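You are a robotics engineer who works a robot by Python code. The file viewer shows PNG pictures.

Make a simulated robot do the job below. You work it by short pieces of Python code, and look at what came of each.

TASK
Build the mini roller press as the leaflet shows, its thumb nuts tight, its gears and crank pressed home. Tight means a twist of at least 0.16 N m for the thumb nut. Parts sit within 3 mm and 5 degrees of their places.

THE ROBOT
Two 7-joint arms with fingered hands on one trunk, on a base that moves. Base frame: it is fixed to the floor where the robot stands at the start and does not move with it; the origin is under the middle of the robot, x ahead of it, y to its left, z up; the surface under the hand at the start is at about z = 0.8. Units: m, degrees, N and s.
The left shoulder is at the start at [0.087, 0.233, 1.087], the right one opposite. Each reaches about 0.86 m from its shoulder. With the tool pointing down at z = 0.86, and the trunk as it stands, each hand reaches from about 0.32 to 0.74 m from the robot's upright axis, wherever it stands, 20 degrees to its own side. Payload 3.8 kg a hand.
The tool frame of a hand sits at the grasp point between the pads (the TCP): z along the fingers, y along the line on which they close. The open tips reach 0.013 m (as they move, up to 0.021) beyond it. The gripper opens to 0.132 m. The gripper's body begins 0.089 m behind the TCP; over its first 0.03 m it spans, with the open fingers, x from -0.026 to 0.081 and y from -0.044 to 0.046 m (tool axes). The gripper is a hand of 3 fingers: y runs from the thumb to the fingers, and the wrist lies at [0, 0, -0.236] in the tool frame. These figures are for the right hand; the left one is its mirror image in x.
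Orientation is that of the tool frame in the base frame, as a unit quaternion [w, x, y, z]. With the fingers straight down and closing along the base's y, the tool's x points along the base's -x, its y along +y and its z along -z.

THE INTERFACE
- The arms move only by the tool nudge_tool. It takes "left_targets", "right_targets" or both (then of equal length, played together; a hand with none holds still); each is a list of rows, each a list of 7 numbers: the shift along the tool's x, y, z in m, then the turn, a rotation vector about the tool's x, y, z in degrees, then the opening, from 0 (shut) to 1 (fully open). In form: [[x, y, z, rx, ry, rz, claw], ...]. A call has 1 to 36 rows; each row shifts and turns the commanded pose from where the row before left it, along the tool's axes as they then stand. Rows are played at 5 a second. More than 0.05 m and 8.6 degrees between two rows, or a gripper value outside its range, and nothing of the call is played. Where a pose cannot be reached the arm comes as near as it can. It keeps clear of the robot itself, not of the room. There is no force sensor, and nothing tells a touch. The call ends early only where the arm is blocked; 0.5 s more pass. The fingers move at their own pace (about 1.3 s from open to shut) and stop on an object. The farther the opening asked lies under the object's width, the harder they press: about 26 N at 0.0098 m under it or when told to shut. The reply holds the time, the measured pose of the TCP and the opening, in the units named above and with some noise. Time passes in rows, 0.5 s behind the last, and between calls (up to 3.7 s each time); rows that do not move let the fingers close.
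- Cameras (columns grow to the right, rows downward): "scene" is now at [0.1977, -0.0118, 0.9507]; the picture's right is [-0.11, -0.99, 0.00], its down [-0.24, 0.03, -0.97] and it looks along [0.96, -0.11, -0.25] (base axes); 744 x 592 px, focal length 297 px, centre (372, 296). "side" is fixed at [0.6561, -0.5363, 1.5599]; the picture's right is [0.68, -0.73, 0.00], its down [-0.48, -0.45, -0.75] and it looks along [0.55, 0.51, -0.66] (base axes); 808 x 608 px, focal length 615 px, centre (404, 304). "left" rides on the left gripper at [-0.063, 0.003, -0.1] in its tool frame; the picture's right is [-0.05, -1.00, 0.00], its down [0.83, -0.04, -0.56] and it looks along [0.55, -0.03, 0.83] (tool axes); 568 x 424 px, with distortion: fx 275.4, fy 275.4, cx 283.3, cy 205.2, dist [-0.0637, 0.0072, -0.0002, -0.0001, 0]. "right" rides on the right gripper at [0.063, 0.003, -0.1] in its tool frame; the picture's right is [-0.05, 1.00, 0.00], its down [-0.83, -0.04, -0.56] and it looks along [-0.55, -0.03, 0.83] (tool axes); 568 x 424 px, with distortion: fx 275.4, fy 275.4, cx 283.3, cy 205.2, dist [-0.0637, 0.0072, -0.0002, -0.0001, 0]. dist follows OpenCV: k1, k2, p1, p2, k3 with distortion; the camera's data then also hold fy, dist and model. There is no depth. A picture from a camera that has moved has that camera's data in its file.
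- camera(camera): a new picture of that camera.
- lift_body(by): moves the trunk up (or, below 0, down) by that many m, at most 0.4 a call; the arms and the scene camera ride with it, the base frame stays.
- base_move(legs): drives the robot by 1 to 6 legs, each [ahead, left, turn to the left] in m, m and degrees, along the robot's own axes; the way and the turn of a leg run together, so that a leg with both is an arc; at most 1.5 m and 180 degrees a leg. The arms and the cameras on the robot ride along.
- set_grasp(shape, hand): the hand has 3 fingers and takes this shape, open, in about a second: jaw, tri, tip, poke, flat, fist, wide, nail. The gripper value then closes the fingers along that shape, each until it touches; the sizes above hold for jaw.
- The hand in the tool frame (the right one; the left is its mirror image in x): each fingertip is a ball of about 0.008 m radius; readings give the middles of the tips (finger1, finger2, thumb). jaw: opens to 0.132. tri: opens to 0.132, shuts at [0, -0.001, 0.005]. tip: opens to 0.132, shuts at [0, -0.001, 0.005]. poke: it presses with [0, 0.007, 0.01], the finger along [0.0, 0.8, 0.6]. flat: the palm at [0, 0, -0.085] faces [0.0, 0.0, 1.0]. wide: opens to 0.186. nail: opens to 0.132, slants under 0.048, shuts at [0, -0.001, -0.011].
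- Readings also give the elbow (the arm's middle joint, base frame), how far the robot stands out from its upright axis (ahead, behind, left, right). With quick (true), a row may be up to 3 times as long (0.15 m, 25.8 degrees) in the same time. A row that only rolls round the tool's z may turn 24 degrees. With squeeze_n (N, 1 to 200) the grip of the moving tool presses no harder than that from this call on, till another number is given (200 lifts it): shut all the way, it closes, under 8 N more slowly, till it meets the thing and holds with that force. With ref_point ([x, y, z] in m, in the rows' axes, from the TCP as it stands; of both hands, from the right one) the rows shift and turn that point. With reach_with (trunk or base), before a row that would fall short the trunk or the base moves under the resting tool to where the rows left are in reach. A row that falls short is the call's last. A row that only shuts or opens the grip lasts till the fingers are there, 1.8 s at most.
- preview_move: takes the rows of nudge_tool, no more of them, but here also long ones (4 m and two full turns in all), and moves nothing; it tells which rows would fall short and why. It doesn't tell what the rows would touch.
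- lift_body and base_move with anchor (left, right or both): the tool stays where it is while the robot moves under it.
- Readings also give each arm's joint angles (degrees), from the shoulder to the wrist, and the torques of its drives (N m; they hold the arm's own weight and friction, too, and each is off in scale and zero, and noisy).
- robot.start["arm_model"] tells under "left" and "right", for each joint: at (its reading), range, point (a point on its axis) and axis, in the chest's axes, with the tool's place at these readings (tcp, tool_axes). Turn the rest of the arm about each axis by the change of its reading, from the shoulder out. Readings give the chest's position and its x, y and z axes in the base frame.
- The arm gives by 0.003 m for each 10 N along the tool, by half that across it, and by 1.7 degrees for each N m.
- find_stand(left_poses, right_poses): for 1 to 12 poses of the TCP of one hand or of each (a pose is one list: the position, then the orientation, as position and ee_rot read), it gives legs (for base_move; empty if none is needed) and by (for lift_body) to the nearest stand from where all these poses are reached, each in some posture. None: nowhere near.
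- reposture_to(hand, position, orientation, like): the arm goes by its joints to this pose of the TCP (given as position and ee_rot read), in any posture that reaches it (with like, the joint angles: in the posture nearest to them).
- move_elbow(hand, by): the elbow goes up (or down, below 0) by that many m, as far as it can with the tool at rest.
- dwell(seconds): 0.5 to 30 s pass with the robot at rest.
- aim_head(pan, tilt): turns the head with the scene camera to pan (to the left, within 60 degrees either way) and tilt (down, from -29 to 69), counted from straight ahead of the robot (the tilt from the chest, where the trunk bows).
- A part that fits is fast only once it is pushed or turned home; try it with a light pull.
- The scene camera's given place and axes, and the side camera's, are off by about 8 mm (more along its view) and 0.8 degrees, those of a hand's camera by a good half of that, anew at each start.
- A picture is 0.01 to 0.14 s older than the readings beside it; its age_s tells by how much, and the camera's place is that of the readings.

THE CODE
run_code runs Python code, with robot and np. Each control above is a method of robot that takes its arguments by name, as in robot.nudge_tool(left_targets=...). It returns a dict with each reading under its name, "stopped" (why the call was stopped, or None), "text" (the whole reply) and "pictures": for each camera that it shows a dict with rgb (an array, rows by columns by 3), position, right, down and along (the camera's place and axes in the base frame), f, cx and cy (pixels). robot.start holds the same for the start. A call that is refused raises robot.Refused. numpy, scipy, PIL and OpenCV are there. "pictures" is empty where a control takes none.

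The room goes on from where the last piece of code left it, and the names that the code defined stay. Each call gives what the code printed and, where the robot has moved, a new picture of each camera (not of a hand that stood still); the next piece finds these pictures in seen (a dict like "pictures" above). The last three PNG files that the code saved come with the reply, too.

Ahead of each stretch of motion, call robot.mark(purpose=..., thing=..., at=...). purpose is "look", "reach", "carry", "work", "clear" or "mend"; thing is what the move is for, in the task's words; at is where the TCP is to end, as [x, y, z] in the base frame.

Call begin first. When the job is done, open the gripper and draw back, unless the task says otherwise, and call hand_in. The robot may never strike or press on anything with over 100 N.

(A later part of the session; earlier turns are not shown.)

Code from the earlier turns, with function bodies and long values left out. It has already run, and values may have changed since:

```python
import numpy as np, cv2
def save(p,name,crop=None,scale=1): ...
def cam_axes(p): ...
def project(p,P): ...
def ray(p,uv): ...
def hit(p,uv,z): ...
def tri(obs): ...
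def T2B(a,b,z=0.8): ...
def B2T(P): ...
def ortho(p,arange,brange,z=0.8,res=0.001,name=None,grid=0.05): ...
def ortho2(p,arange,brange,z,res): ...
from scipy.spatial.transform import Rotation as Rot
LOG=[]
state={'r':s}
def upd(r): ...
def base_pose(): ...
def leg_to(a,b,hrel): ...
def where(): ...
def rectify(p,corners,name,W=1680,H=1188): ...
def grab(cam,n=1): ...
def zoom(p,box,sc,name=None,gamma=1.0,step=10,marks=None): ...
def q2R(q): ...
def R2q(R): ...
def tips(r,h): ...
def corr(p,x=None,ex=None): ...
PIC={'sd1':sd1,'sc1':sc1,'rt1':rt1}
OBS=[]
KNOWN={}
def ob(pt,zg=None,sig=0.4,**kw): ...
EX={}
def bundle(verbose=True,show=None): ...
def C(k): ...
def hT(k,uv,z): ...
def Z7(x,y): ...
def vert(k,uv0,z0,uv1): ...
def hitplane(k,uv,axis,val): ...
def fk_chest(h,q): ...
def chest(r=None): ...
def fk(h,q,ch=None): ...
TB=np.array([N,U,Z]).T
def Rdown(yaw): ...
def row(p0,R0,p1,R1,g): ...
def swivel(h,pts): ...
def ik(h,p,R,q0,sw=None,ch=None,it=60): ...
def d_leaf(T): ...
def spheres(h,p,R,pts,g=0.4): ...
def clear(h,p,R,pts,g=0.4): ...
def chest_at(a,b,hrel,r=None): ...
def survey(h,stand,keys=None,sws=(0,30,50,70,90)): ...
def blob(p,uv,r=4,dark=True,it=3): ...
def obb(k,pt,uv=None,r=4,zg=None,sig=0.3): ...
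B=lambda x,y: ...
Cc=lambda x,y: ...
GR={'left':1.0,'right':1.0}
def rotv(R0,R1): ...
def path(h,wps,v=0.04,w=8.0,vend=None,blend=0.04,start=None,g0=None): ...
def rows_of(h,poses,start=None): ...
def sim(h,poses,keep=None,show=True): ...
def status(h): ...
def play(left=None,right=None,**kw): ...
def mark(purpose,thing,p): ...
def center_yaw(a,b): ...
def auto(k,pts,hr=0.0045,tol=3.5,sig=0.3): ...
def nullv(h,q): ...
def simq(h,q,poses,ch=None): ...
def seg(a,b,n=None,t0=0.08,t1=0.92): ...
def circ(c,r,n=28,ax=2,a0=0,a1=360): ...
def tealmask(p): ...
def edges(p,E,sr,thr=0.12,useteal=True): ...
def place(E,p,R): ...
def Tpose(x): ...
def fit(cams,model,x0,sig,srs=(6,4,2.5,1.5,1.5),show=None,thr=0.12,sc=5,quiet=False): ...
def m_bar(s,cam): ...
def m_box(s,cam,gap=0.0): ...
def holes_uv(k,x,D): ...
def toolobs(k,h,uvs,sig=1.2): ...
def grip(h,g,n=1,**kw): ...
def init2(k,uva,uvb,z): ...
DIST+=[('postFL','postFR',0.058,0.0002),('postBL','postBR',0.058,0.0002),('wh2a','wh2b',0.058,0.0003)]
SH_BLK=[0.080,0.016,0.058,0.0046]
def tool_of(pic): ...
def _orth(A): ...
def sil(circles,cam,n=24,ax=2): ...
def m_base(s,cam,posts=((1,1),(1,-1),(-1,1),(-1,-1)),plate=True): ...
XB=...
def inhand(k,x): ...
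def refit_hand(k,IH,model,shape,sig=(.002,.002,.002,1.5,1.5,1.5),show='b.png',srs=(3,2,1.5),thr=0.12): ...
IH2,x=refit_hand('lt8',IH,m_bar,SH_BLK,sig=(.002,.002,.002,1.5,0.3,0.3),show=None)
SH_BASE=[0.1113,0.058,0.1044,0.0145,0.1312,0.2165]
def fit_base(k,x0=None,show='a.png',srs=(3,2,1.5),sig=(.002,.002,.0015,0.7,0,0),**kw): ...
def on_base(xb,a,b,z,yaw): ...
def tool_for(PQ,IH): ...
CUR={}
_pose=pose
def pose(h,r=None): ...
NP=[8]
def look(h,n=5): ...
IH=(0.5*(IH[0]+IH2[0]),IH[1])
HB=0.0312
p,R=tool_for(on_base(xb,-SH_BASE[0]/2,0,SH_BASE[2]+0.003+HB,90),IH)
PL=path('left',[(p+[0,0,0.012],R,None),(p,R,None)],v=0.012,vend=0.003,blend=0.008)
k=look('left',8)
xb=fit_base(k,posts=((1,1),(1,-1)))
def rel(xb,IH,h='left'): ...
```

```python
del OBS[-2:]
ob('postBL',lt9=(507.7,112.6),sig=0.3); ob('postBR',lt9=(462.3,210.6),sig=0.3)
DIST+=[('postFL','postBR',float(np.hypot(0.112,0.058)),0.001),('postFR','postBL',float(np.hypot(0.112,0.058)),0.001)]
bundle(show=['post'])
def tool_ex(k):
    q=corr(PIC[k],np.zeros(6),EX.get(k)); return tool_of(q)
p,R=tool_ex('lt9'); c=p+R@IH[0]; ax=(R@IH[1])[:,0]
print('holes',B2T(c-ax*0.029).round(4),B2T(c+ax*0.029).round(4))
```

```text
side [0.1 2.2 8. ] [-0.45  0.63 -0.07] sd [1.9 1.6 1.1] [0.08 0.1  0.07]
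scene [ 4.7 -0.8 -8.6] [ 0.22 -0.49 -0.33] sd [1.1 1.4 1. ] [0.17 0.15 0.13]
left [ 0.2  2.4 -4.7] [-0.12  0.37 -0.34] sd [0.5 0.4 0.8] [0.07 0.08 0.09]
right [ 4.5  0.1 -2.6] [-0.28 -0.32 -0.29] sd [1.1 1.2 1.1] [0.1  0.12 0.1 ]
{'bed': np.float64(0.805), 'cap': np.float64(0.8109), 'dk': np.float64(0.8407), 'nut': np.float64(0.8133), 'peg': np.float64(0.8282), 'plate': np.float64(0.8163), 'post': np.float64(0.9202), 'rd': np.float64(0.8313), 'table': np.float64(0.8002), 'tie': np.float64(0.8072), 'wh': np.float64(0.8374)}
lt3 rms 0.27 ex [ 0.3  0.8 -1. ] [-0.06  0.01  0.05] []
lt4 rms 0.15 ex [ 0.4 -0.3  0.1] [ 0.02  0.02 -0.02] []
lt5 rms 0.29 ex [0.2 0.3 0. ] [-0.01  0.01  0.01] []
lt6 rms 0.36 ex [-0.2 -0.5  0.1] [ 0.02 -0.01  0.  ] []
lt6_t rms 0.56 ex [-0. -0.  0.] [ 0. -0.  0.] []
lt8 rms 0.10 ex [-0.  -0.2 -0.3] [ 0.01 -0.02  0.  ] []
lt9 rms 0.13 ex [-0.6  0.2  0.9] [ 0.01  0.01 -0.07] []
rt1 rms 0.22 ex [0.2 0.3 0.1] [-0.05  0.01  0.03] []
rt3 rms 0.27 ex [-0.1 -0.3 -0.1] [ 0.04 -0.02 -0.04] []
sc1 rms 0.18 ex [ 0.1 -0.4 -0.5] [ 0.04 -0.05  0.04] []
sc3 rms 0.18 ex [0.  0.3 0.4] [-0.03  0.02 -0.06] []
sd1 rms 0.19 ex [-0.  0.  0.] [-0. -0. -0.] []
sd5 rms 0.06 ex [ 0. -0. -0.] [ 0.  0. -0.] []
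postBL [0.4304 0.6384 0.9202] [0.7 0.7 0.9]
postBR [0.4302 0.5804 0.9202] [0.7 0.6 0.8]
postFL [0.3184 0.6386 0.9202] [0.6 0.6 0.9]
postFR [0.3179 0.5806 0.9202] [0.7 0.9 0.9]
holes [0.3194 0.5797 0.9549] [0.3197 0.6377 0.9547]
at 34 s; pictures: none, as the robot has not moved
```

```python
def shift(h,ds,g=None,dR=None,**kw):
    """ds: list of successive shifts in table axes (m)"""
    p,R=pose(h); L=[]
    for d in ds: p=p+TB@np.array(d,float); L.append((p,R if dR is None else dR@R,GR[h] if g is None else g))
    return play(**{h:L},**kw)
shift('left',[(-0.0013,0.0011,-0.001),(0,0,-0.001),(0,0,-0.002),(0,0,-0.003),(0,0,-0.003),(0,0,-0.004)])
k=look('left'); IH2,x=refit_hand(k,IH,m_bar,SH_BLK,sig=(.002,.002,.002,1.5,1,0.3))
xb=fit_base(k,posts=((1,1),(1,-1))); rel(xb,IH2);
```

```text
["left joints allow a turn about the tool's z of: [210.0, -130.0]"]
left t=35.3 TCP [0.317  0.605  0.9305] yaw 89.0 tilt 0.2 w 0.0124 q [115.1, 105.9, -124.7, 114.5, -81.3, 65.5, 40.2] sw 25 {'leaf': (0.086, 'hand'), 'back': (0.218, 'fing'), 'far': (0.025, 'elbow')}
   tips [[-0.0126, 0.0145, 0.0056], [0.0117, 0.0142, 0.0054], [0.0003, -0.0143, 0.0048]] tq [6.91, -1.59, 6.57, -1.72, -0.07, -0.09, 0.03]
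   err mm [-3.2 -0.6 -1.7] deg [-0.02 -0.08 -0.18]
fit [0.3167, 0.611, 0.9409, 89.7461, 0.4834, 0.0938, 0.08, 0.016, 0.058, 0.0046] 
  sd [0.0, 0.0001, 0.0003, 0.062, 0.3019, 0.2952, 0.0, 0.0, 0.0, 0.0] n 137 / 144 med|e| 0.37
in hand t [-4.9  1.5 -9.3] rot [-0.27  0.46 -0.68]
fit [0.3726, 0.6107, 0.817, -0.1696, 0.0, 0.0, 0.1113, 0.058, 0.1044, 0.0145, 0.1312, 0.2165] 
  sd [0.0001, 0.0001, 0.0002, 0.0922, 0.0, 0.0, 0.0, 0.0, 0.0, 0.0, 0.0, 0.0] n 80 / 128 med|e| 0.43
part on base mm [-5.5900e+01  9.0000e-02  1.2398e+02] yaw,pitch,roll [89.92  0.48  0.09]
at 35 s; pictures: scene, left, side, b.png, a.png
```

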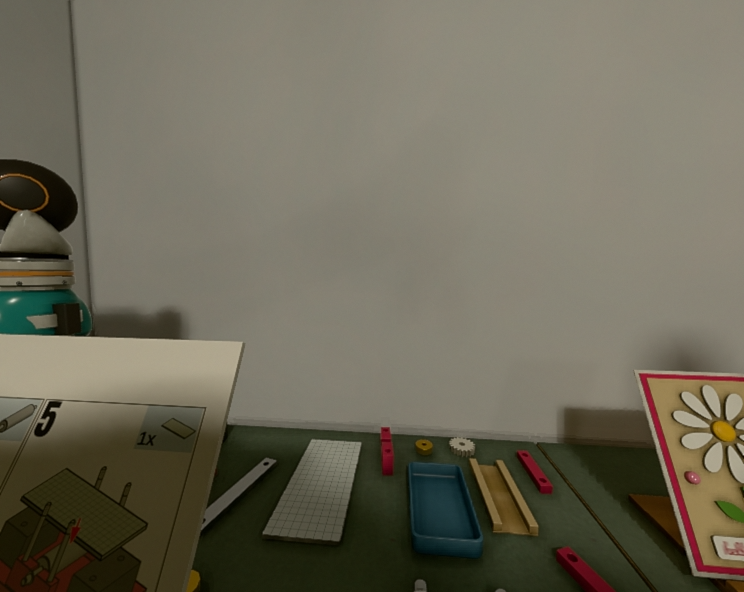

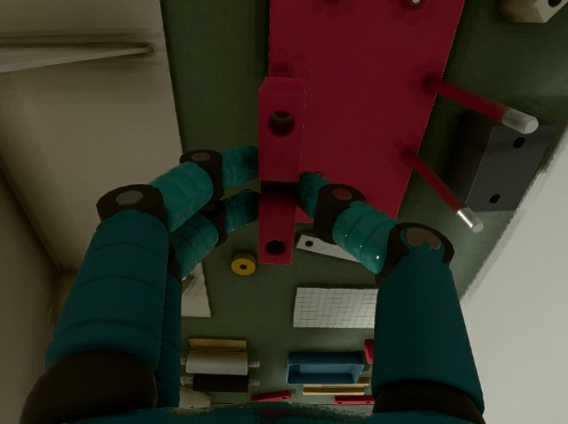

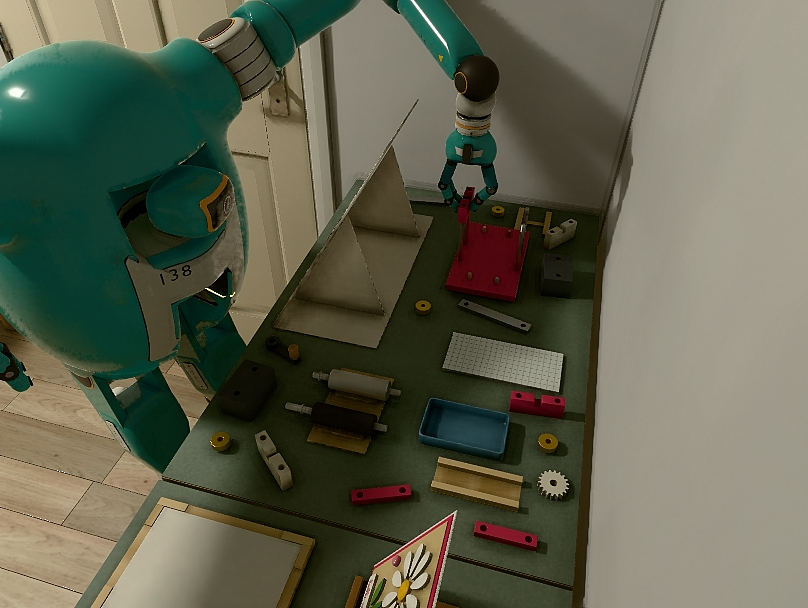

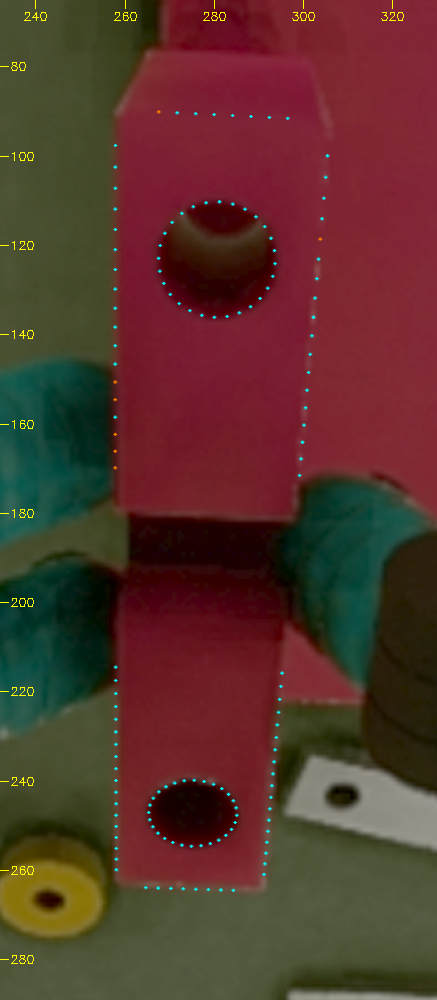

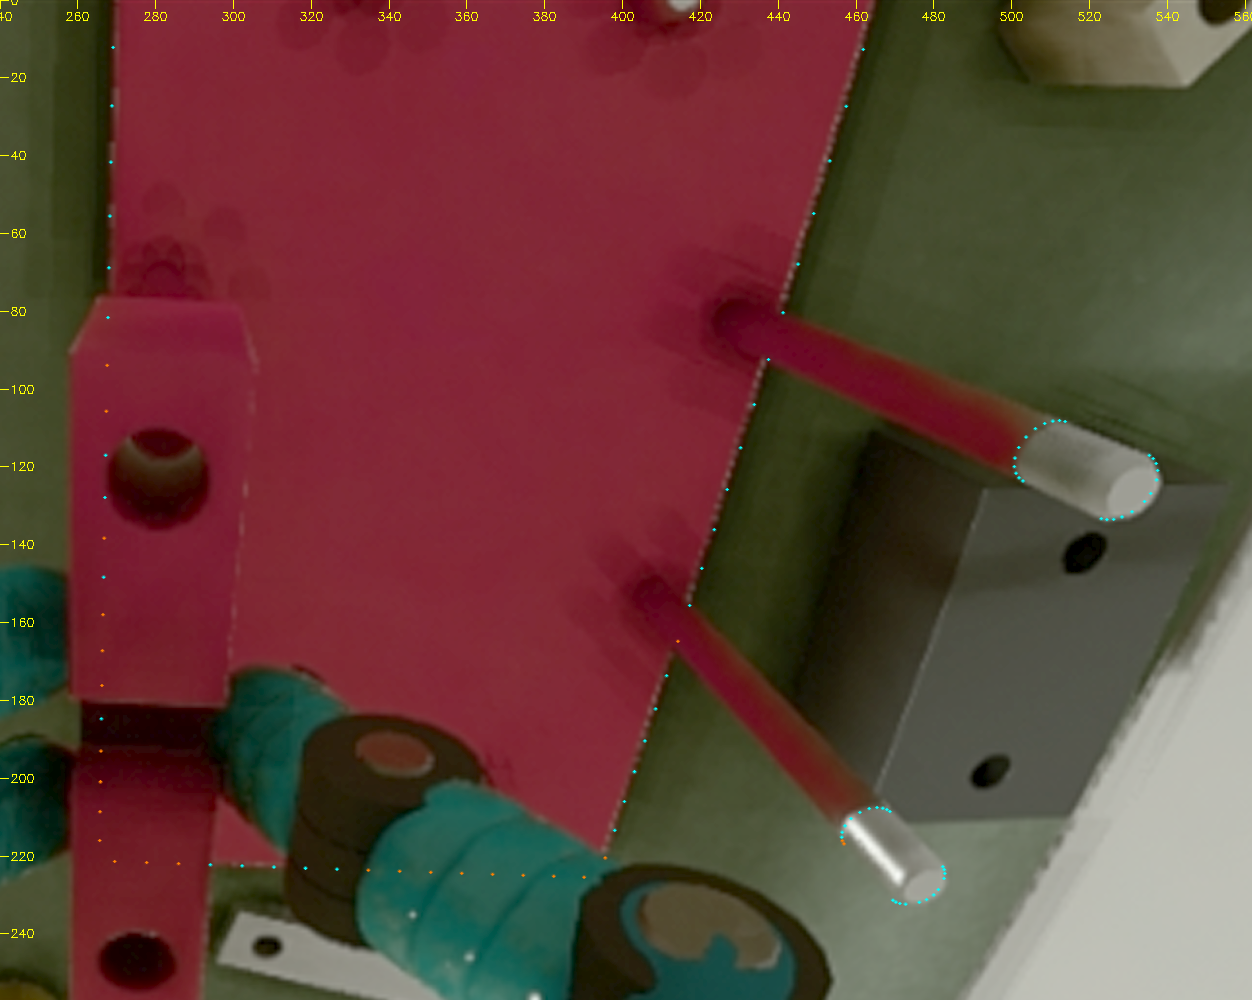

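```python
CMD={}
def pose(h,r=None):
    if r is None:
        if h in CUR and CUR[h][0] is state['r']: return CUR[h][1]
        if h in CMD and CMD[h][0] is state['r']: return CMD[h][1]
    return _pose(h,r)
_play=play
def play(left=None,right=None,**kw):
    old={h:pose(h) for h in('left','right')}
    r=_play(left,right,**kw)
    for h,X in(('left',left),('right',right)):
        p,R=(X[-1][0],X[-1][1]) if X else old[h]; q,Q=_pose(h)
        if np.linalg.norm(q-p)<0.005 and not r.get('stopped') and np.linalg.norm(rotv(R,Q))<0.03:
            CMD[h]=(r,(p+0.25*(q-p),R@Rot.from_rotvec(0.25*rotv(R,Q)).as_matrix()))
    return r
def grip(h,g,n=1,**kw):
    p,R=pose(h); return play(**{h:[(p,R,g)]*n},**kw)
def line(h,d,v=0.012,vend=0.003,g=None,**kw):
    p,R=pose(h); return play(**{h:path(h,[(p+TB@np.array(d,float),R,g)],v=v,vend=vend)},**kw)
line('left',(0.0002,0,-0.0925),v=0.012,vend=0.002)
k=look('left'); IH2,x=refit_hand(k,IH,m_bar,SH_BLK,sig=(.002,.002,.002,1.5,1,0.3),show=None)
```

```text
["left joints allow a turn about the tool's z of: [210.0, -130.0]"]
left t=37.7 TCP [0.3188 0.6057 0.8394] yaw 89.0 tilt 0.2 w 0.0124 q [98.2, 97.3, -123.3, 111.0, -86.1, 49.3, 43.6] sw 37 {'leaf': (0.055, 'fore'), 'back': (0.217, 'fing'), 'far': (0.043, 'elbow')}
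   tips [[-0.0126, 0.0145, 0.0056], [0.0117, 0.0142, 0.0054], [0.0003, -0.0143, 0.0048]] tq [7.66, 1.87, 5.35, -1.42, -0.05, -0.08, 0.02]
   err mm [ 0.4 -0.4  0.3] deg [0.05 0.03 0.03]
fit [0.319, 0.6107, 0.8504, 89.6372, 0.6482, -0.0004, 0.08, 0.016, 0.058, 0.0046] 
  sd [0.0, 0.0001, 0.0002, 0.0757, 0.2434, 0.2966, 0.0, 0.0, 0.0, 0.0] n 124 / 144 med|e| 0.37
in hand t [ -5.2   1.6 -10.2] rot [-0.24  0.55 -0.58]
at 38 s; pictures: scene, left, side
```

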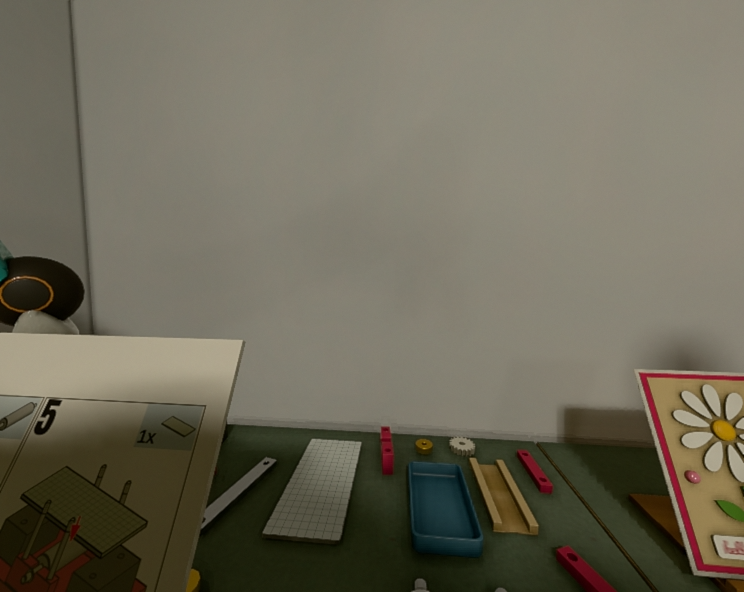

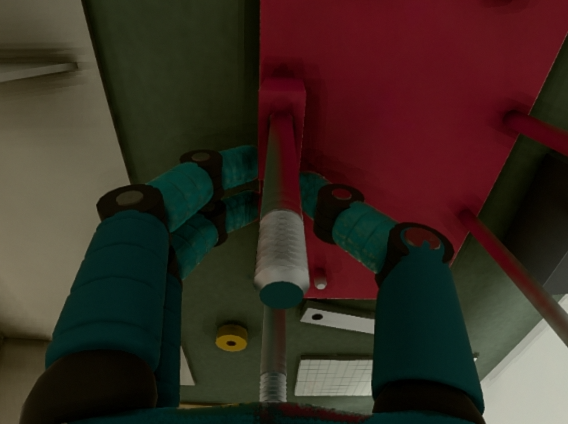

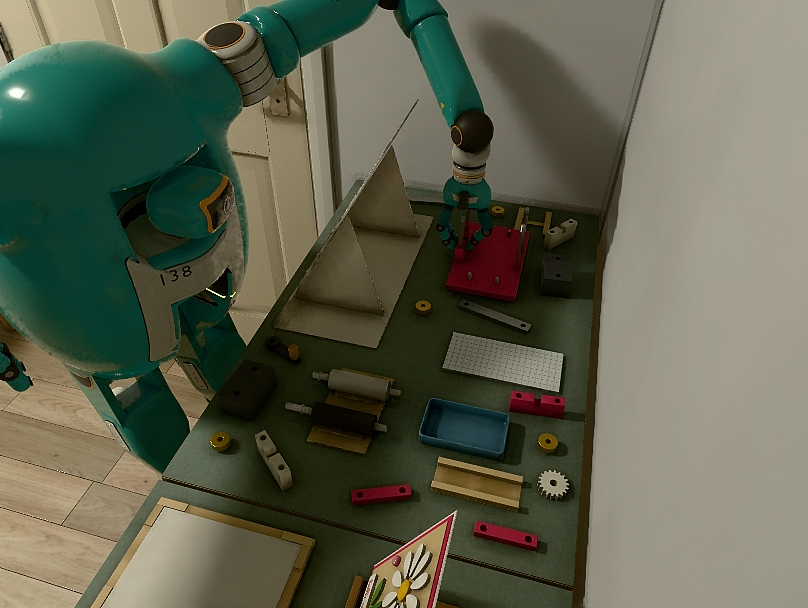

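```python
def preview(h,poses):
    rows=rows_of(h,poses)
    if len(rows)>36: rows=rows_of(h,poses[::2]+[poses[-1]])
    t=robot.preview_move(**{h+'_targets':rows})['text']; print('preview:',' | '.join(l for l in t.split('\n') if 'fingertips' not in l)); return t.startswith('every row is in reach')
c,y=center_yaw('rd2a','rd2b'); print(c,y)
p0=B2T(pose('left')[0])
W=[(T2B(p0[0],p0[1],0.965),None,0.3),(T2B(0.42,0.42,0.98),Rdown(140),None),(T2B(c[0],c[1],0.90),Rdown(180+y),None),(T2B(c[0],c[1],0.8215),None,None)]
PL=path('left',W,g0=0.3); sim('left',PL); preview('left',PL)
ch=chest(); print('shoulder-wrist',np.linalg.norm(fk('left',ik('left',PL[-1][0],PL[-1][1],[95,26,-111,34,-58,68,130])[0])[2][1]-(PL[-1][0]+[0,0,0.236])))
```

```text
[0.50485075 0.25559307 0.83126082] 5.424974129060648
sim left 19 rows; q [  94.   26. -111.   33.  -57.   67.  133.] sw 37 maxdq 11 {'leaf': (0.044, 'upper', 18), 'back': (0.044, 'hand', 16), 'far': (0.023, 'elbow', 2)}
preview: every row is in reach
shoulder-wrist 0.6109119629597416
at 38 s; pictures: scene, side
```

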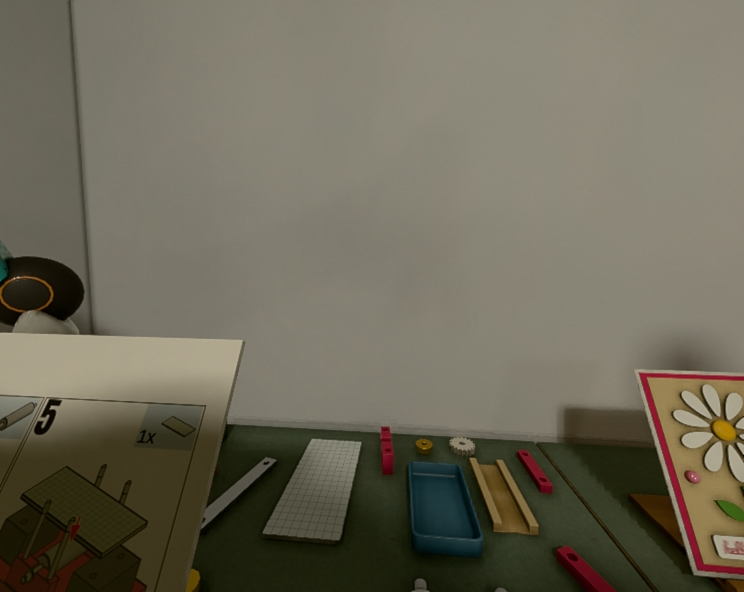

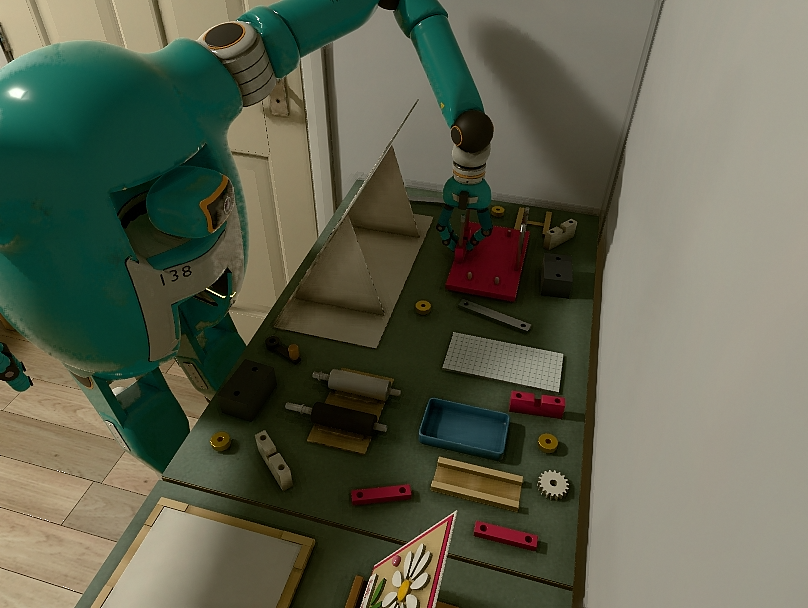

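```python
mark('clear','red bearing block',T2B(p0[0],p0[1],0.965))
grip('left',0.28)
mark('reach','second red bearing block',T2B(c[0],c[1],0.8215))
W=[(T2B(p0[0],p0[1],0.97),None,None),(T2B(0.42,0.42,0.98),Rdown(140),None),(T2B(c[0],c[1],0.92),Rdown(180+y),None),(T2B(c[0],c[1],0.872),None,None)]
play(path('left',W))
k=look('left')
x=fit([corr(PIC[k])],m_box,[c[0],c[1],0.8313,y+180,0,0]+SH_BLK+[0.031],[.003,.003,0.0007,2,0,0,0,0,0,0,0],show='a.png')
```

```text
["left joints allow a turn about the tool's z of: [210.0, -130.0]"]
left t=39.0 TCP [0.3188 0.6055 0.8399] yaw 89.0 tilt 0.4 w 0.0356 q [98.2, 97.3, -123.3, 111.1, -86.1, 49.4, 43.6] sw 37 {'leaf': (0.055, 'fore'), 'back': (0.213, 'fing'), 'far': (0.043, 'elbow')}
   tips [[-0.0126, 0.0258, 0.0042], [0.0117, 0.0266, 0.0052], [-0.0002, -0.0266, 0.0044]] tq [7.6, 2.26, 5.27, -1.36, -0.02, -0.05, 0.0]
   err mm [-1.7  0.1 -0.3] deg [0.07 0.09 0.02]
["left joints allow a turn about the tool's z of: [310.0, -40.0]"]
left t=43.2 TCP [0.5054 0.2545 0.8718] yaw -174.7 tilt 0.3 w 0.0362 q [99.1, 30.5, -110.7, 40.3, -58.0, 69.8, 135.9] sw 37 {'leaf': (0.072, 'upper'), 'back': (0.044, 'hand'), 'far': (0.255, 'upper')}
   tips [[-0.0126, 0.0258, 0.0042], [0.0117, 0.0266, 0.0052], [-0.0001, -0.0279, 0.0032]] tq [17.58, 5.09, 3.71, -3.22, -0.05, -0.14, 0.01]
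   err mm [ 0.6 -1.1 -0.2] deg [0.21 0.15 0.11]
fit [0.5077, 0.2541, 0.831, 185.5066, 0.0, 0.0, 0.08, 0.016, 0.058, 0.0046, 0.031] 
  sd [0.0001, 0.0, 0.0002, 0.0546, 0.0, 0.0, 0.0, 0.0, 0.0, 0.0, 0.0] n 144 / 144 med|e| 0.09
at 43 s; pictures: scene, left, side, a.png
```

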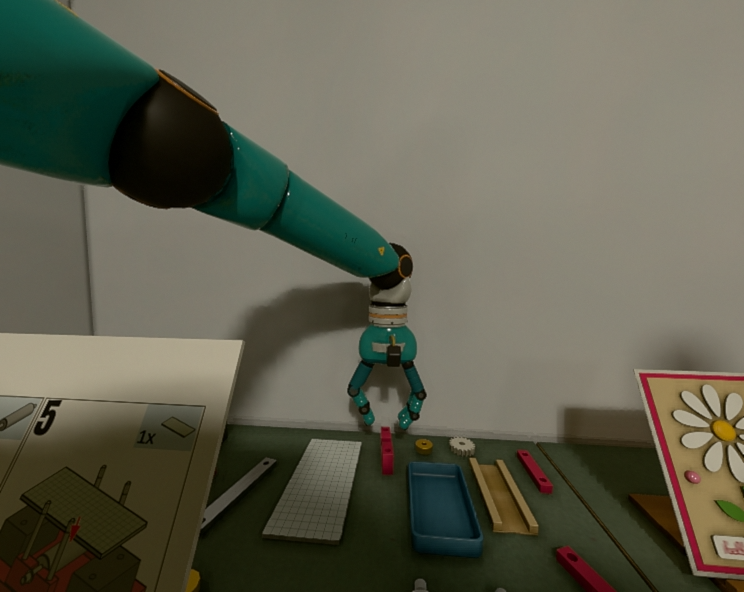

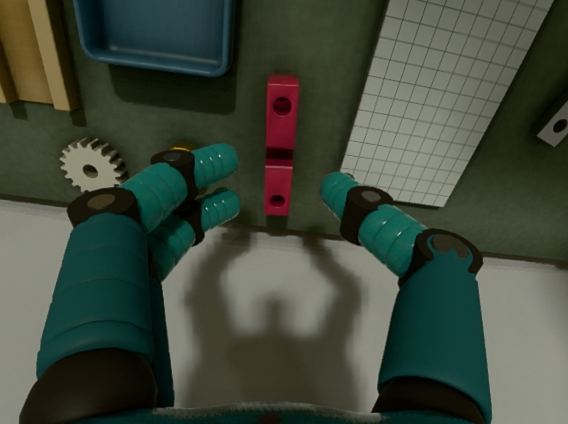

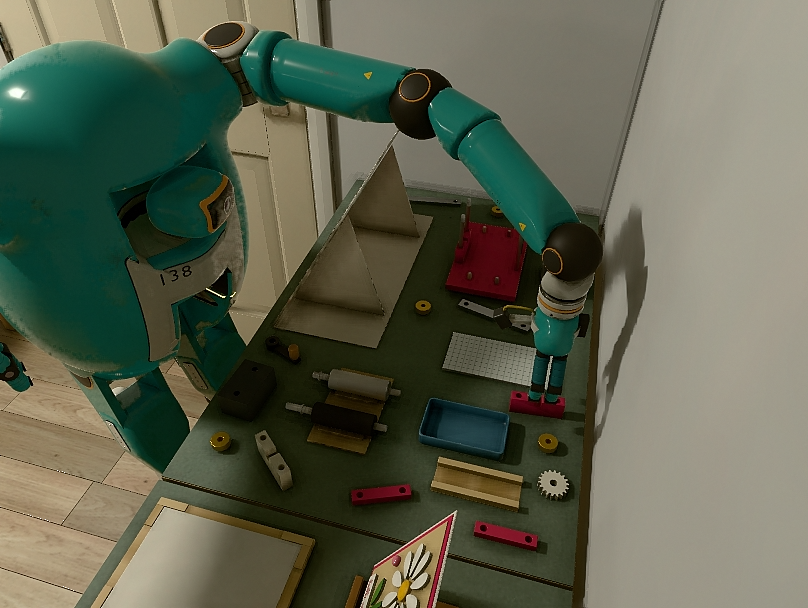

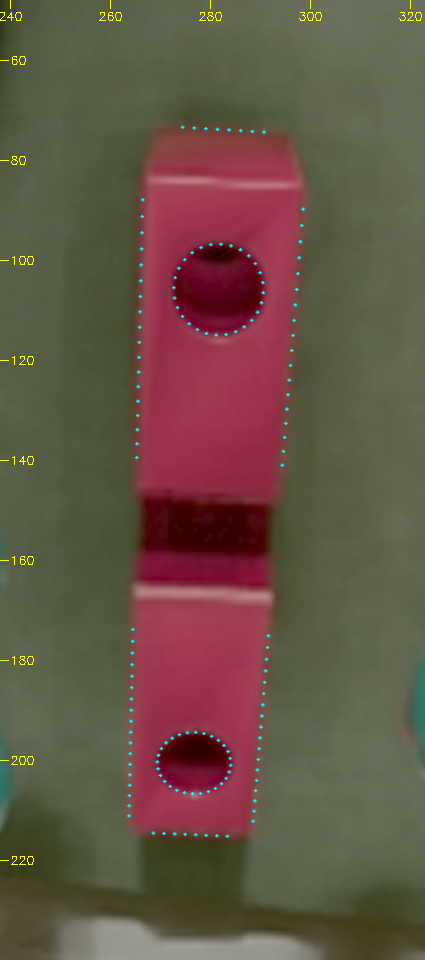

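```python
uv=project(corr(PIC[k]),np.array([Tpose(x)[0]+sg*0.029*Tpose(x)[1][:,0] for sg in(1,-1)]))
ob('rd2a',**{k:uv[0]},sig=0.3); ob('rd2b',**{k:uv[1]},sig=0.3); auto(k,['gearw','tie1b'],tol=6)
zoom(PIC[k],(50,125,140,205),12,'b.png',0.7,step=5)
IH0=inhand(k,x)
toolobs(k,'left',[(220,162),(222.5,204.5),(339.5,191)],sig=1.5)
zoom(PIC[k],(170,120,390,240),6,'a.png',0.7,marks=[(220,162),(222.5,204.5),(339.5,191)])
def pick_pose(x,t): 
    P,Q=Tpose(x); R=Q@np.diag([-1.,1,-1]); return P-R@np.array(t),R
p,R=pick_pose(x,(0,0.0013,-0.0095))
play(path('left',[(p+[0,0,0.02],R,None),(p,R,None)],v=0.02,vend=0.005,blend=0.01))
k1=look('left'); x1=fit([corr(PIC[k1])],m_bar,list(x[:6])+SH_BLK,[.003,.003,0.001,2,0,0,0,0,0,0],srs=(8,5,3,1.5)); IH=inhand(k1,x1)
```

```text
lt12 {'gearw': [-1.4, 2.9]}
in hand t [ 1.   1.1 39.7] rot [-0.23 -0.1  -0.26]
["left joints allow a turn about the tool's z of: [300.0, -40.0]"]
left t=44.7 TCP [0.5038 0.2555 0.821 ] yaw -174.3 tilt 0.3 w 0.0362 q [93.4, 25.8, -110.4, 32.4, -58.3, 67.9, 133.2] sw 36 {'leaf': (0.042, 'upper'), 'back': (0.043, 'fore'), 'far': (0.254, 'upper')}
   tips [[-0.0126, 0.0258, 0.0042], [0.0117, 0.0266, 0.0052], [-0.0001, -0.0279, 0.0032]] tq [17.28, 4.53, 3.15, -3.85, 0.05, 0.01, -0.03]
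   err mm [-3.8  0.1 -0.5] deg [ 0.3  -0.16 -0.16]
fit [0.508, 0.2542, 0.8306, 185.3779, 0.0, 0.0, 0.08, 0.016, 0.058, 0.0046] 
  sd [0.0001, 0.0, 0.0001, 0.0443, 0.0, 0.0, 0.0, 0.0, 0.0, 0.0] n 144 / 144 med|e| 0.17
in hand t [ 0.7  1.1 -9.5] rot [-0.16 -0.1   0.27]
at 45 s; pictures: scene, left, side, b.png, a.png
```

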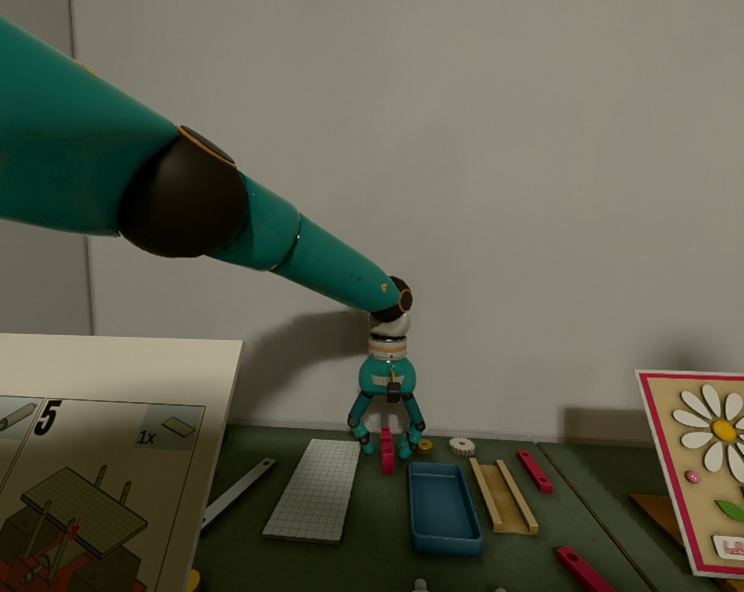

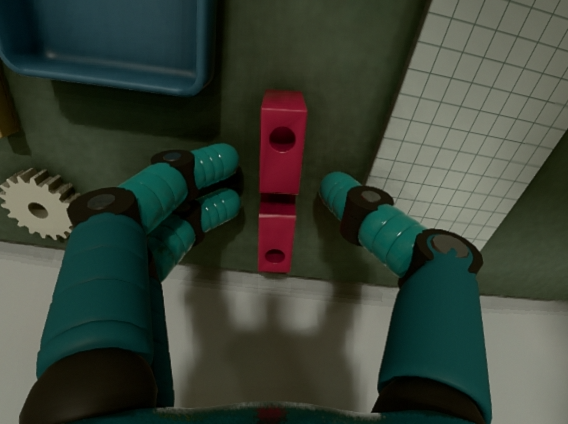

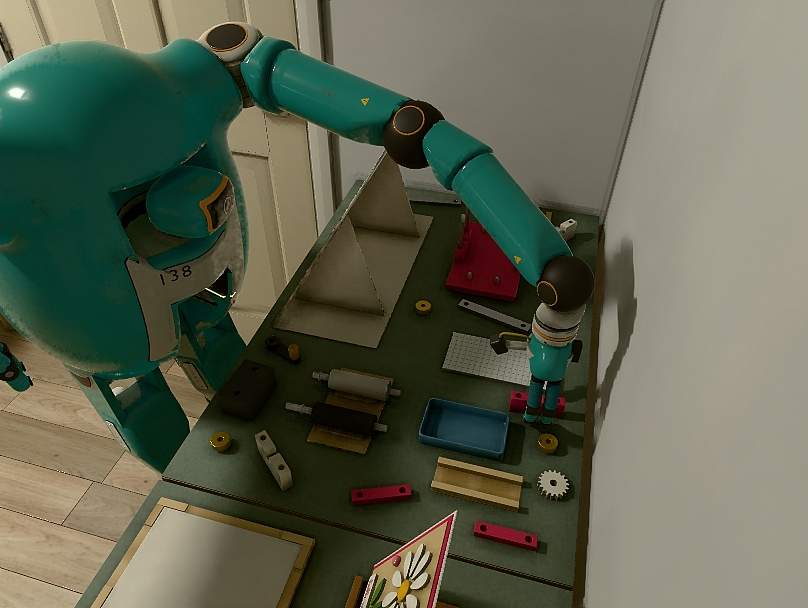

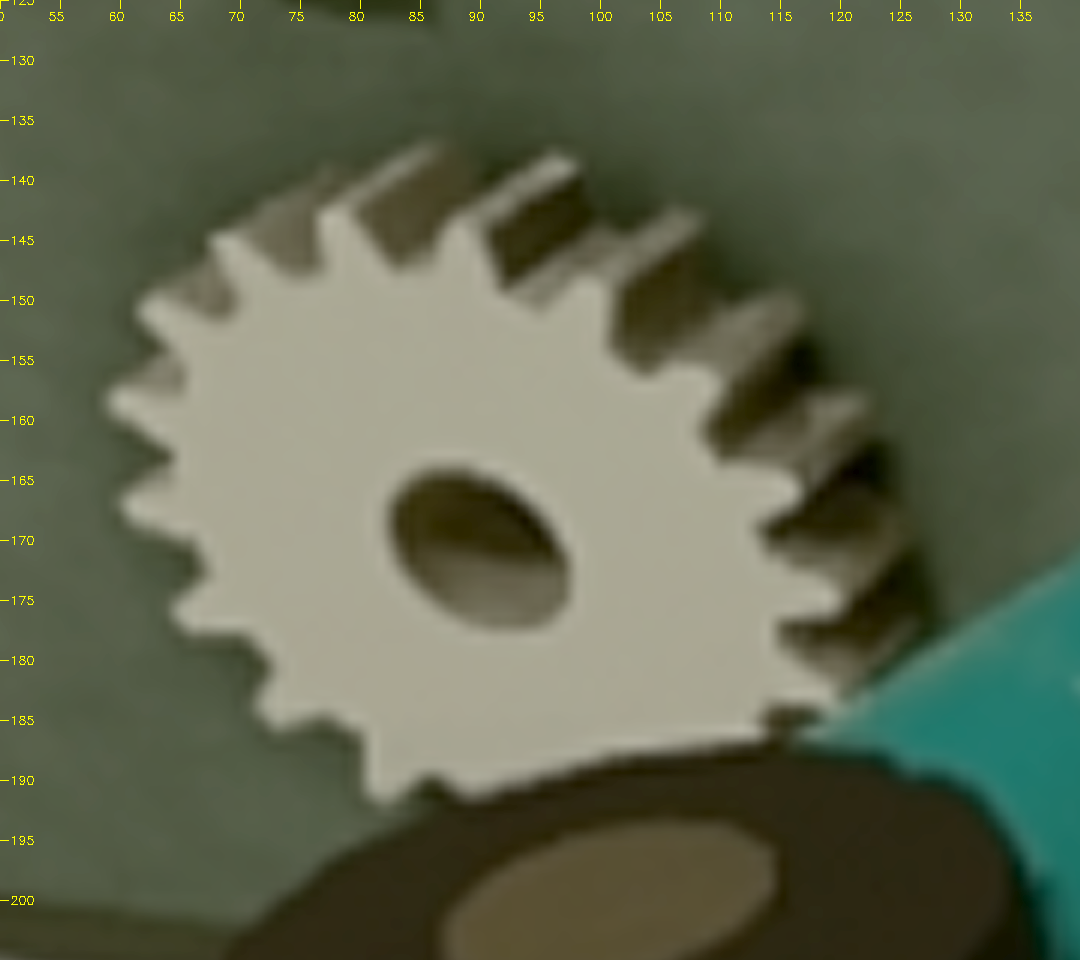

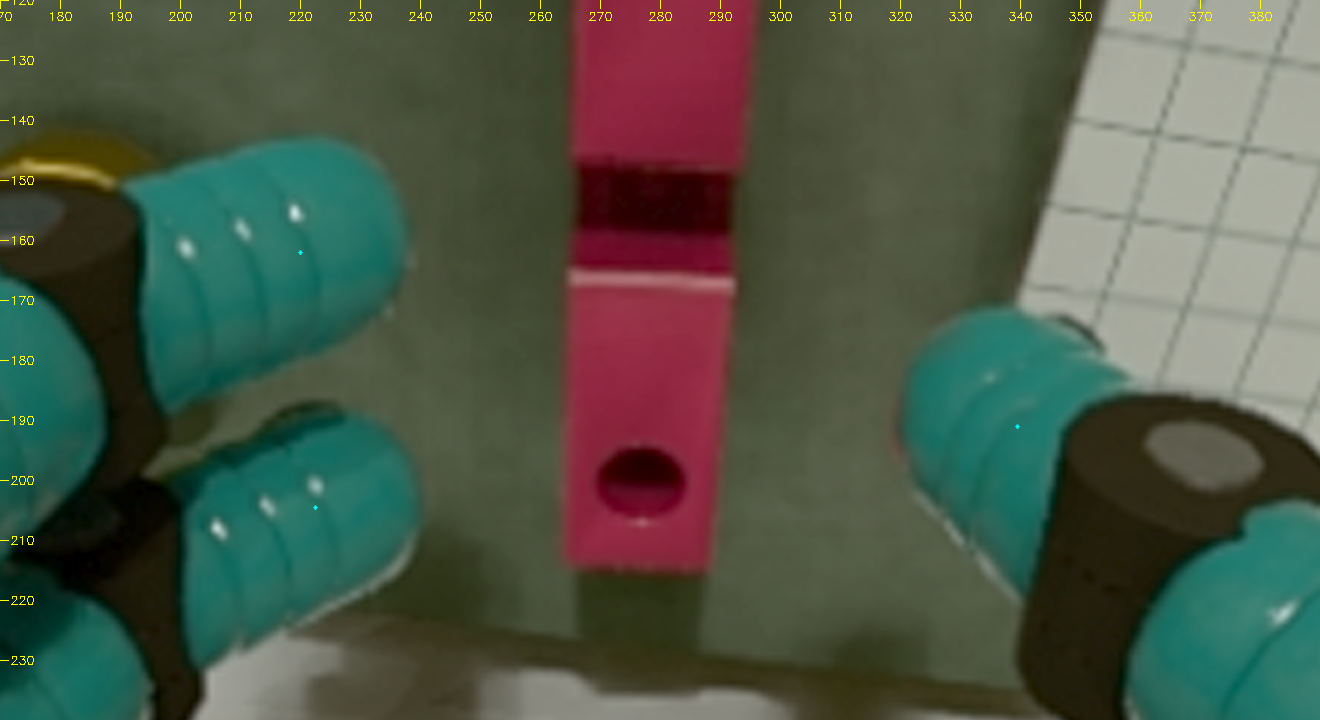

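```python
def settips(k,r):
    p,R=tool_of(PIC[k])
    for i,t in enumerate(r[PIC[k]['cam']+'_fingertips']):
        if k+'_t'+str(i) in KNOWN: KNOWN[k+'_t'+str(i)]=(p+R@np.array(t),0.0005)
settips('lt6',LOG[7]); settips('lt12',state['r']); print(LOG[7]['left_fingertips'])
for kk in PIC:
    if PIC[kk]['cam'] in('left','right') and not kk.endswith('_t'): PIC[kk]['loose']=1.5
bundle(show=['post','rd2','gear'])
grip('left',0.0,squeeze_n=14)
k1=look('left'); x1=fit([corr(PIC[k1])],m_bar,list(x1[:6])+SH_BLK,[.003,.003,0.001,2,0,0,0,0,0,0],srs=(8,5,3,1.5)); IH=inhand(k1,x1)
p0=B2T(pose('left')[0])
mark('carry','second red bearing block',T2B(0.43,0.609,0.838))
PL=path('left',[(T2B(p0[0],p0[1],0.90),None,None),(T2B(0.45,0.42,0.975),Rdown(135),None),(T2B(0.412,0.585,0.975),Rdown(90),None)]); sim('left',PL)
play(PL);
```

```text
[[-0.0121, 0.0291, 0.0048], [0.0123, 0.0286, 0.0059], [-0.0001, -0.0302, 0.0037]]
side [0.5 2.9 6.1] [-0.42  0.65 -0.09] sd [1.9 1.6 1.1] [0.09 0.1  0.06]
scene [ 5.  -1.  -8.3] [ 0.24 -0.47 -0.34] sd [1.1 1.4 1. ] [0.17 0.15 0.12]
left [ 1.4  2.5 -5.3] [-0.09  0.32 -0.37] sd [0.4 0.4 0.7] [0.08 0.09 0.09]
right [ 3.7  0.9 -2.5] [-0.29 -0.28 -0.25] sd [1.2 1.2 1.2] [0.11 0.13 0.11]
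{'bed': np.float64(0.8051), 'cap': np.float64(0.8109), 'dk': np.float64(0.8409), 'nut': np.float64(0.8134), 'peg': np.float64(0.8283), 'plate': np.float64(0.8164), 'post': np.float64(0.9206), 'rd': np.float64(0.8314), 'table': np.float64(0.8002), 'tie': np.float64(0.8073), 'wh': np.float64(0.8374)}
lt12 rms 0.05 ex [ 0.2 -0.7 -0.2] [ 0.03  0.02 -0.01] []
lt12_t rms 0.71 ex [-0. -0. -0.] [ 0. -0.  0.] []
lt3 rms 0.25 ex [ 0.1  0.7 -1.8] [-0.04 -0.03  0.04] []
lt4 rms 0.16 ex [ 0.5 -0.2  0.1] [ 0.01  0.02 -0.01] []
lt5 rms 0.21 ex [0.3 0.5 0.1] [-0.03  0.01  0.01] []
lt6 rms 0.33 ex [-0.3 -0.8  0.4] [ 0.03 -0.01  0.01] []
lt6_t rms 0.59 ex [0. 0. 0.] [-0.  0.  0.] []
lt8 rms 0.08 ex [-0.1 -0.1 -0.4] [-0.01 -0.01  0.  ] []
lt9 rms 0.11 ex [-0.7  0.4  0.9] [ 0.01  0.02 -0.09] []
rt1 rms 0.22 ex [0.2 0.3 0.1] [-0.05  0.    0.02] []
rt3 rms 0.26 ex [-0.  -0.3 -0.2] [ 0.02 -0.03 -0.05] []
sc1 rms 0.17 ex [-0.1 -0.3 -0.8] [ 0.03 -0.04  0.02] []
sc3 rms 0.16 ex [0.2 0.3 0.7] [-0.02  0.01 -0.04] []
sd1 rms 0.19 ex [-0.  0.  0.] [-0. -0. -0.] []
sd5 rms 0.04 ex [ 0. -0. -0.] [ 0.  0. -0.] []
gearw [0.5438 0.1287 0.8095] [0.7 0.7 0.9]
postBL [0.4315 0.6388 0.9206] [0.6 0.6 0.8]
postBR [0.4313 0.5807 0.9207] [0.6 0.6 0.8]
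postFL [0.3195 0.639  0.9206] [0.6 0.6 0.8]
postFR [0.319  0.581  0.9206] [0.7 0.9 0.8]
rd2a [0.4774 0.2524 0.8314] [0.5 0.5 0.8]
rd2b [0.5351 0.258  0.8314] [0.6 0.6 0.8]
["left joints allow a turn about the tool's z of: [300.0, -40.0]"]
left t=46.1 TCP [0.5037 0.2553 0.8205] yaw -174.3 tilt 0.3 w 0.0116 q [93.4, 25.8, -110.4, 32.5, -58.3, 67.8, 133.2] sw 36 {'leaf': (0.041, 'upper'), 'back': (0.044, 'fore'), 'far': (0.254, 'upper')}
   tips [[-0.0114, 0.0132, 0.0047], [0.0117, 0.0126, 0.0054], [-0.0006, -0.0151, 0.0035]] tq [17.9, 5.49, 2.98, -3.51, -0.02, -0.1, 0.02]
   err mm [-3.6  0.  -0.6] deg [ 0.15 -0.26 -0.02]
fit [0.5075, 0.2557, 0.8315, 185.9662, 0.0, 0.0, 0.08, 0.016, 0.058, 0.0046] 
  sd [0.0001, 0.0, 0.0001, 0.0438, 0.0, 0.0, 0.0, 0.0, 0.0, 0.0] n 130 / 144 med|e| 0.13
in hand t [  0.4  -0.6 -10.8] rot [-0.17 -0.08 -0.32]
sim left 16 rows; q [ 107.   93. -109.   93.  -72.   73.   34.] sw 24 maxdq 10 {'leaf': (0.054, 'upper', 0), 'back': (0.042, 'hand', 0), 'far': (0.067, 'elbow', 15)}
["left joints allow a turn about the tool's z of: [200.0, -140.0]"]
left t=49.8 TCP [0.4082 0.5864 0.9735] yaw 90.0 tilt 0.5 w 0.0117 q [106.8, 93.3, -109.2, 93.7, -71.7, 73.2, 33.1] sw 24 {'leaf': (0.151, 'elbow'), 'back': (0.127, 'fing'), 'far': (0.065, 'elbow')}
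   tips [[-0.0114, 0.0132, 0.0047], [0.0117, 0.0126, 0.0054], [-0.0006, -0.0151, 0.0035]] tq [10.22, 1.26, 7.01, -2.22, -0.06, 0.03, 0.04]
   err mm [-3.8  1.4 -1.5] deg [-0.22  0.42  0.02]
at 50 s; pictures: scene, left, side
```

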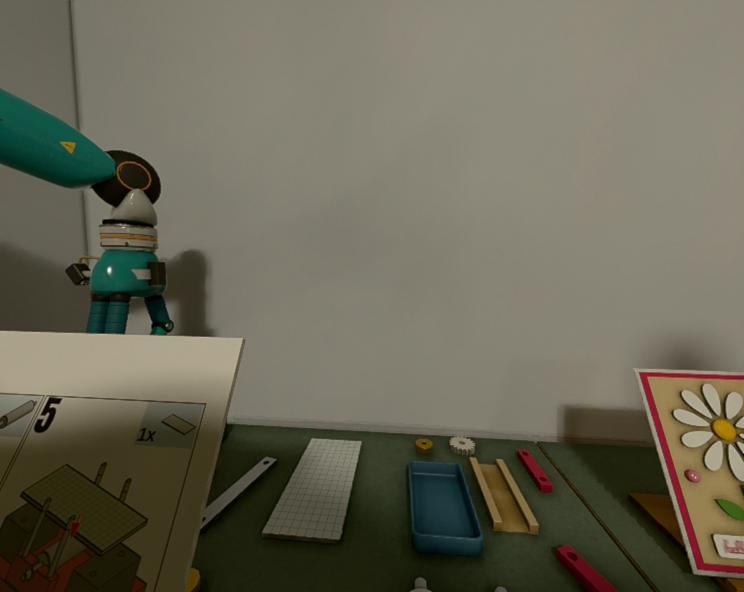

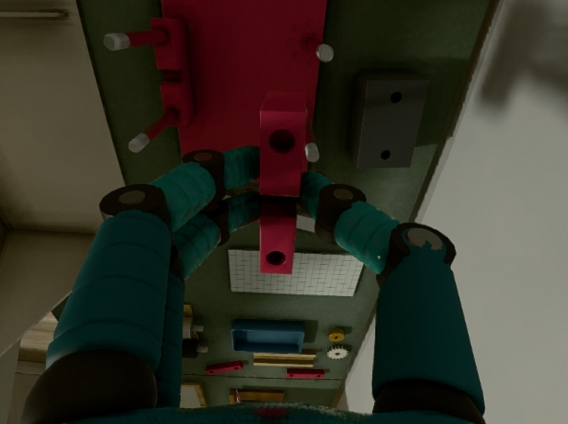

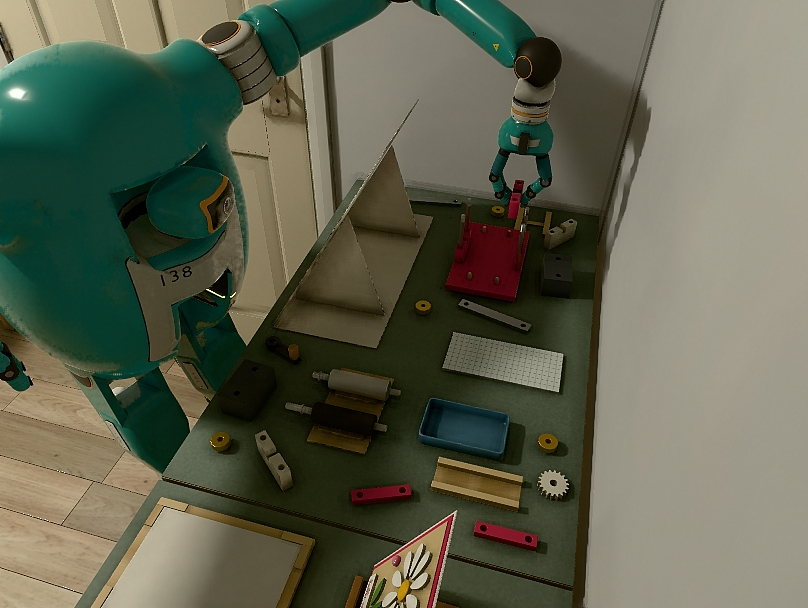

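```python
k=look('left',6); print(k,B2T(pose('left')[0]).round(4))
x=fit([corr(PIC[k])],lambda s_,c_:m_base(s_,c_,plate=False),[0.3753,0.6098,0.8164,-0.15,0,0]+SH_BASE,[.003,.003,.002,0.7,0,0,.002,0,0,0.001,0,0],srs=(7,4,2,1.5),show='a.png')
IH2,_=refit_hand(k,IH,m_bar,SH_BLK,sig=(.002,.002,.002,1.5,0.5,0.3),show=None)
```

```text
lt15 [0.4096 0.5861 0.9743]
fit [0.3744, 0.6098, 0.8163, -0.1787, 0.0, 0.0, 0.1121, 0.058, 0.1044, 0.0143, 0.1312, 0.2165] 
  sd [0.0001, 0.0001, 0.0002, 0.0325, 0.0, 0.0, 0.0002, 0.0, 0.0, 0.0002, 0.0, 0.0] n 96 / 96 med|e| 0.11
fit [0.41, 0.5855, 0.9854, 90.4904, -0.2005, 0.4642, 0.08, 0.016, 0.058, 0.0046] 
  sd [0.0, 0.0001, 0.0002, 0.0504, 0.2207, 0.2933, 0.0, 0.0, 0.0, 0.0] n 139 / 144 med|e| 0.24
in hand t [  0.6  -0.4 -11.2] rot [-0.17 -0.65 -0.55]
at 50 s; pictures: a.png
```

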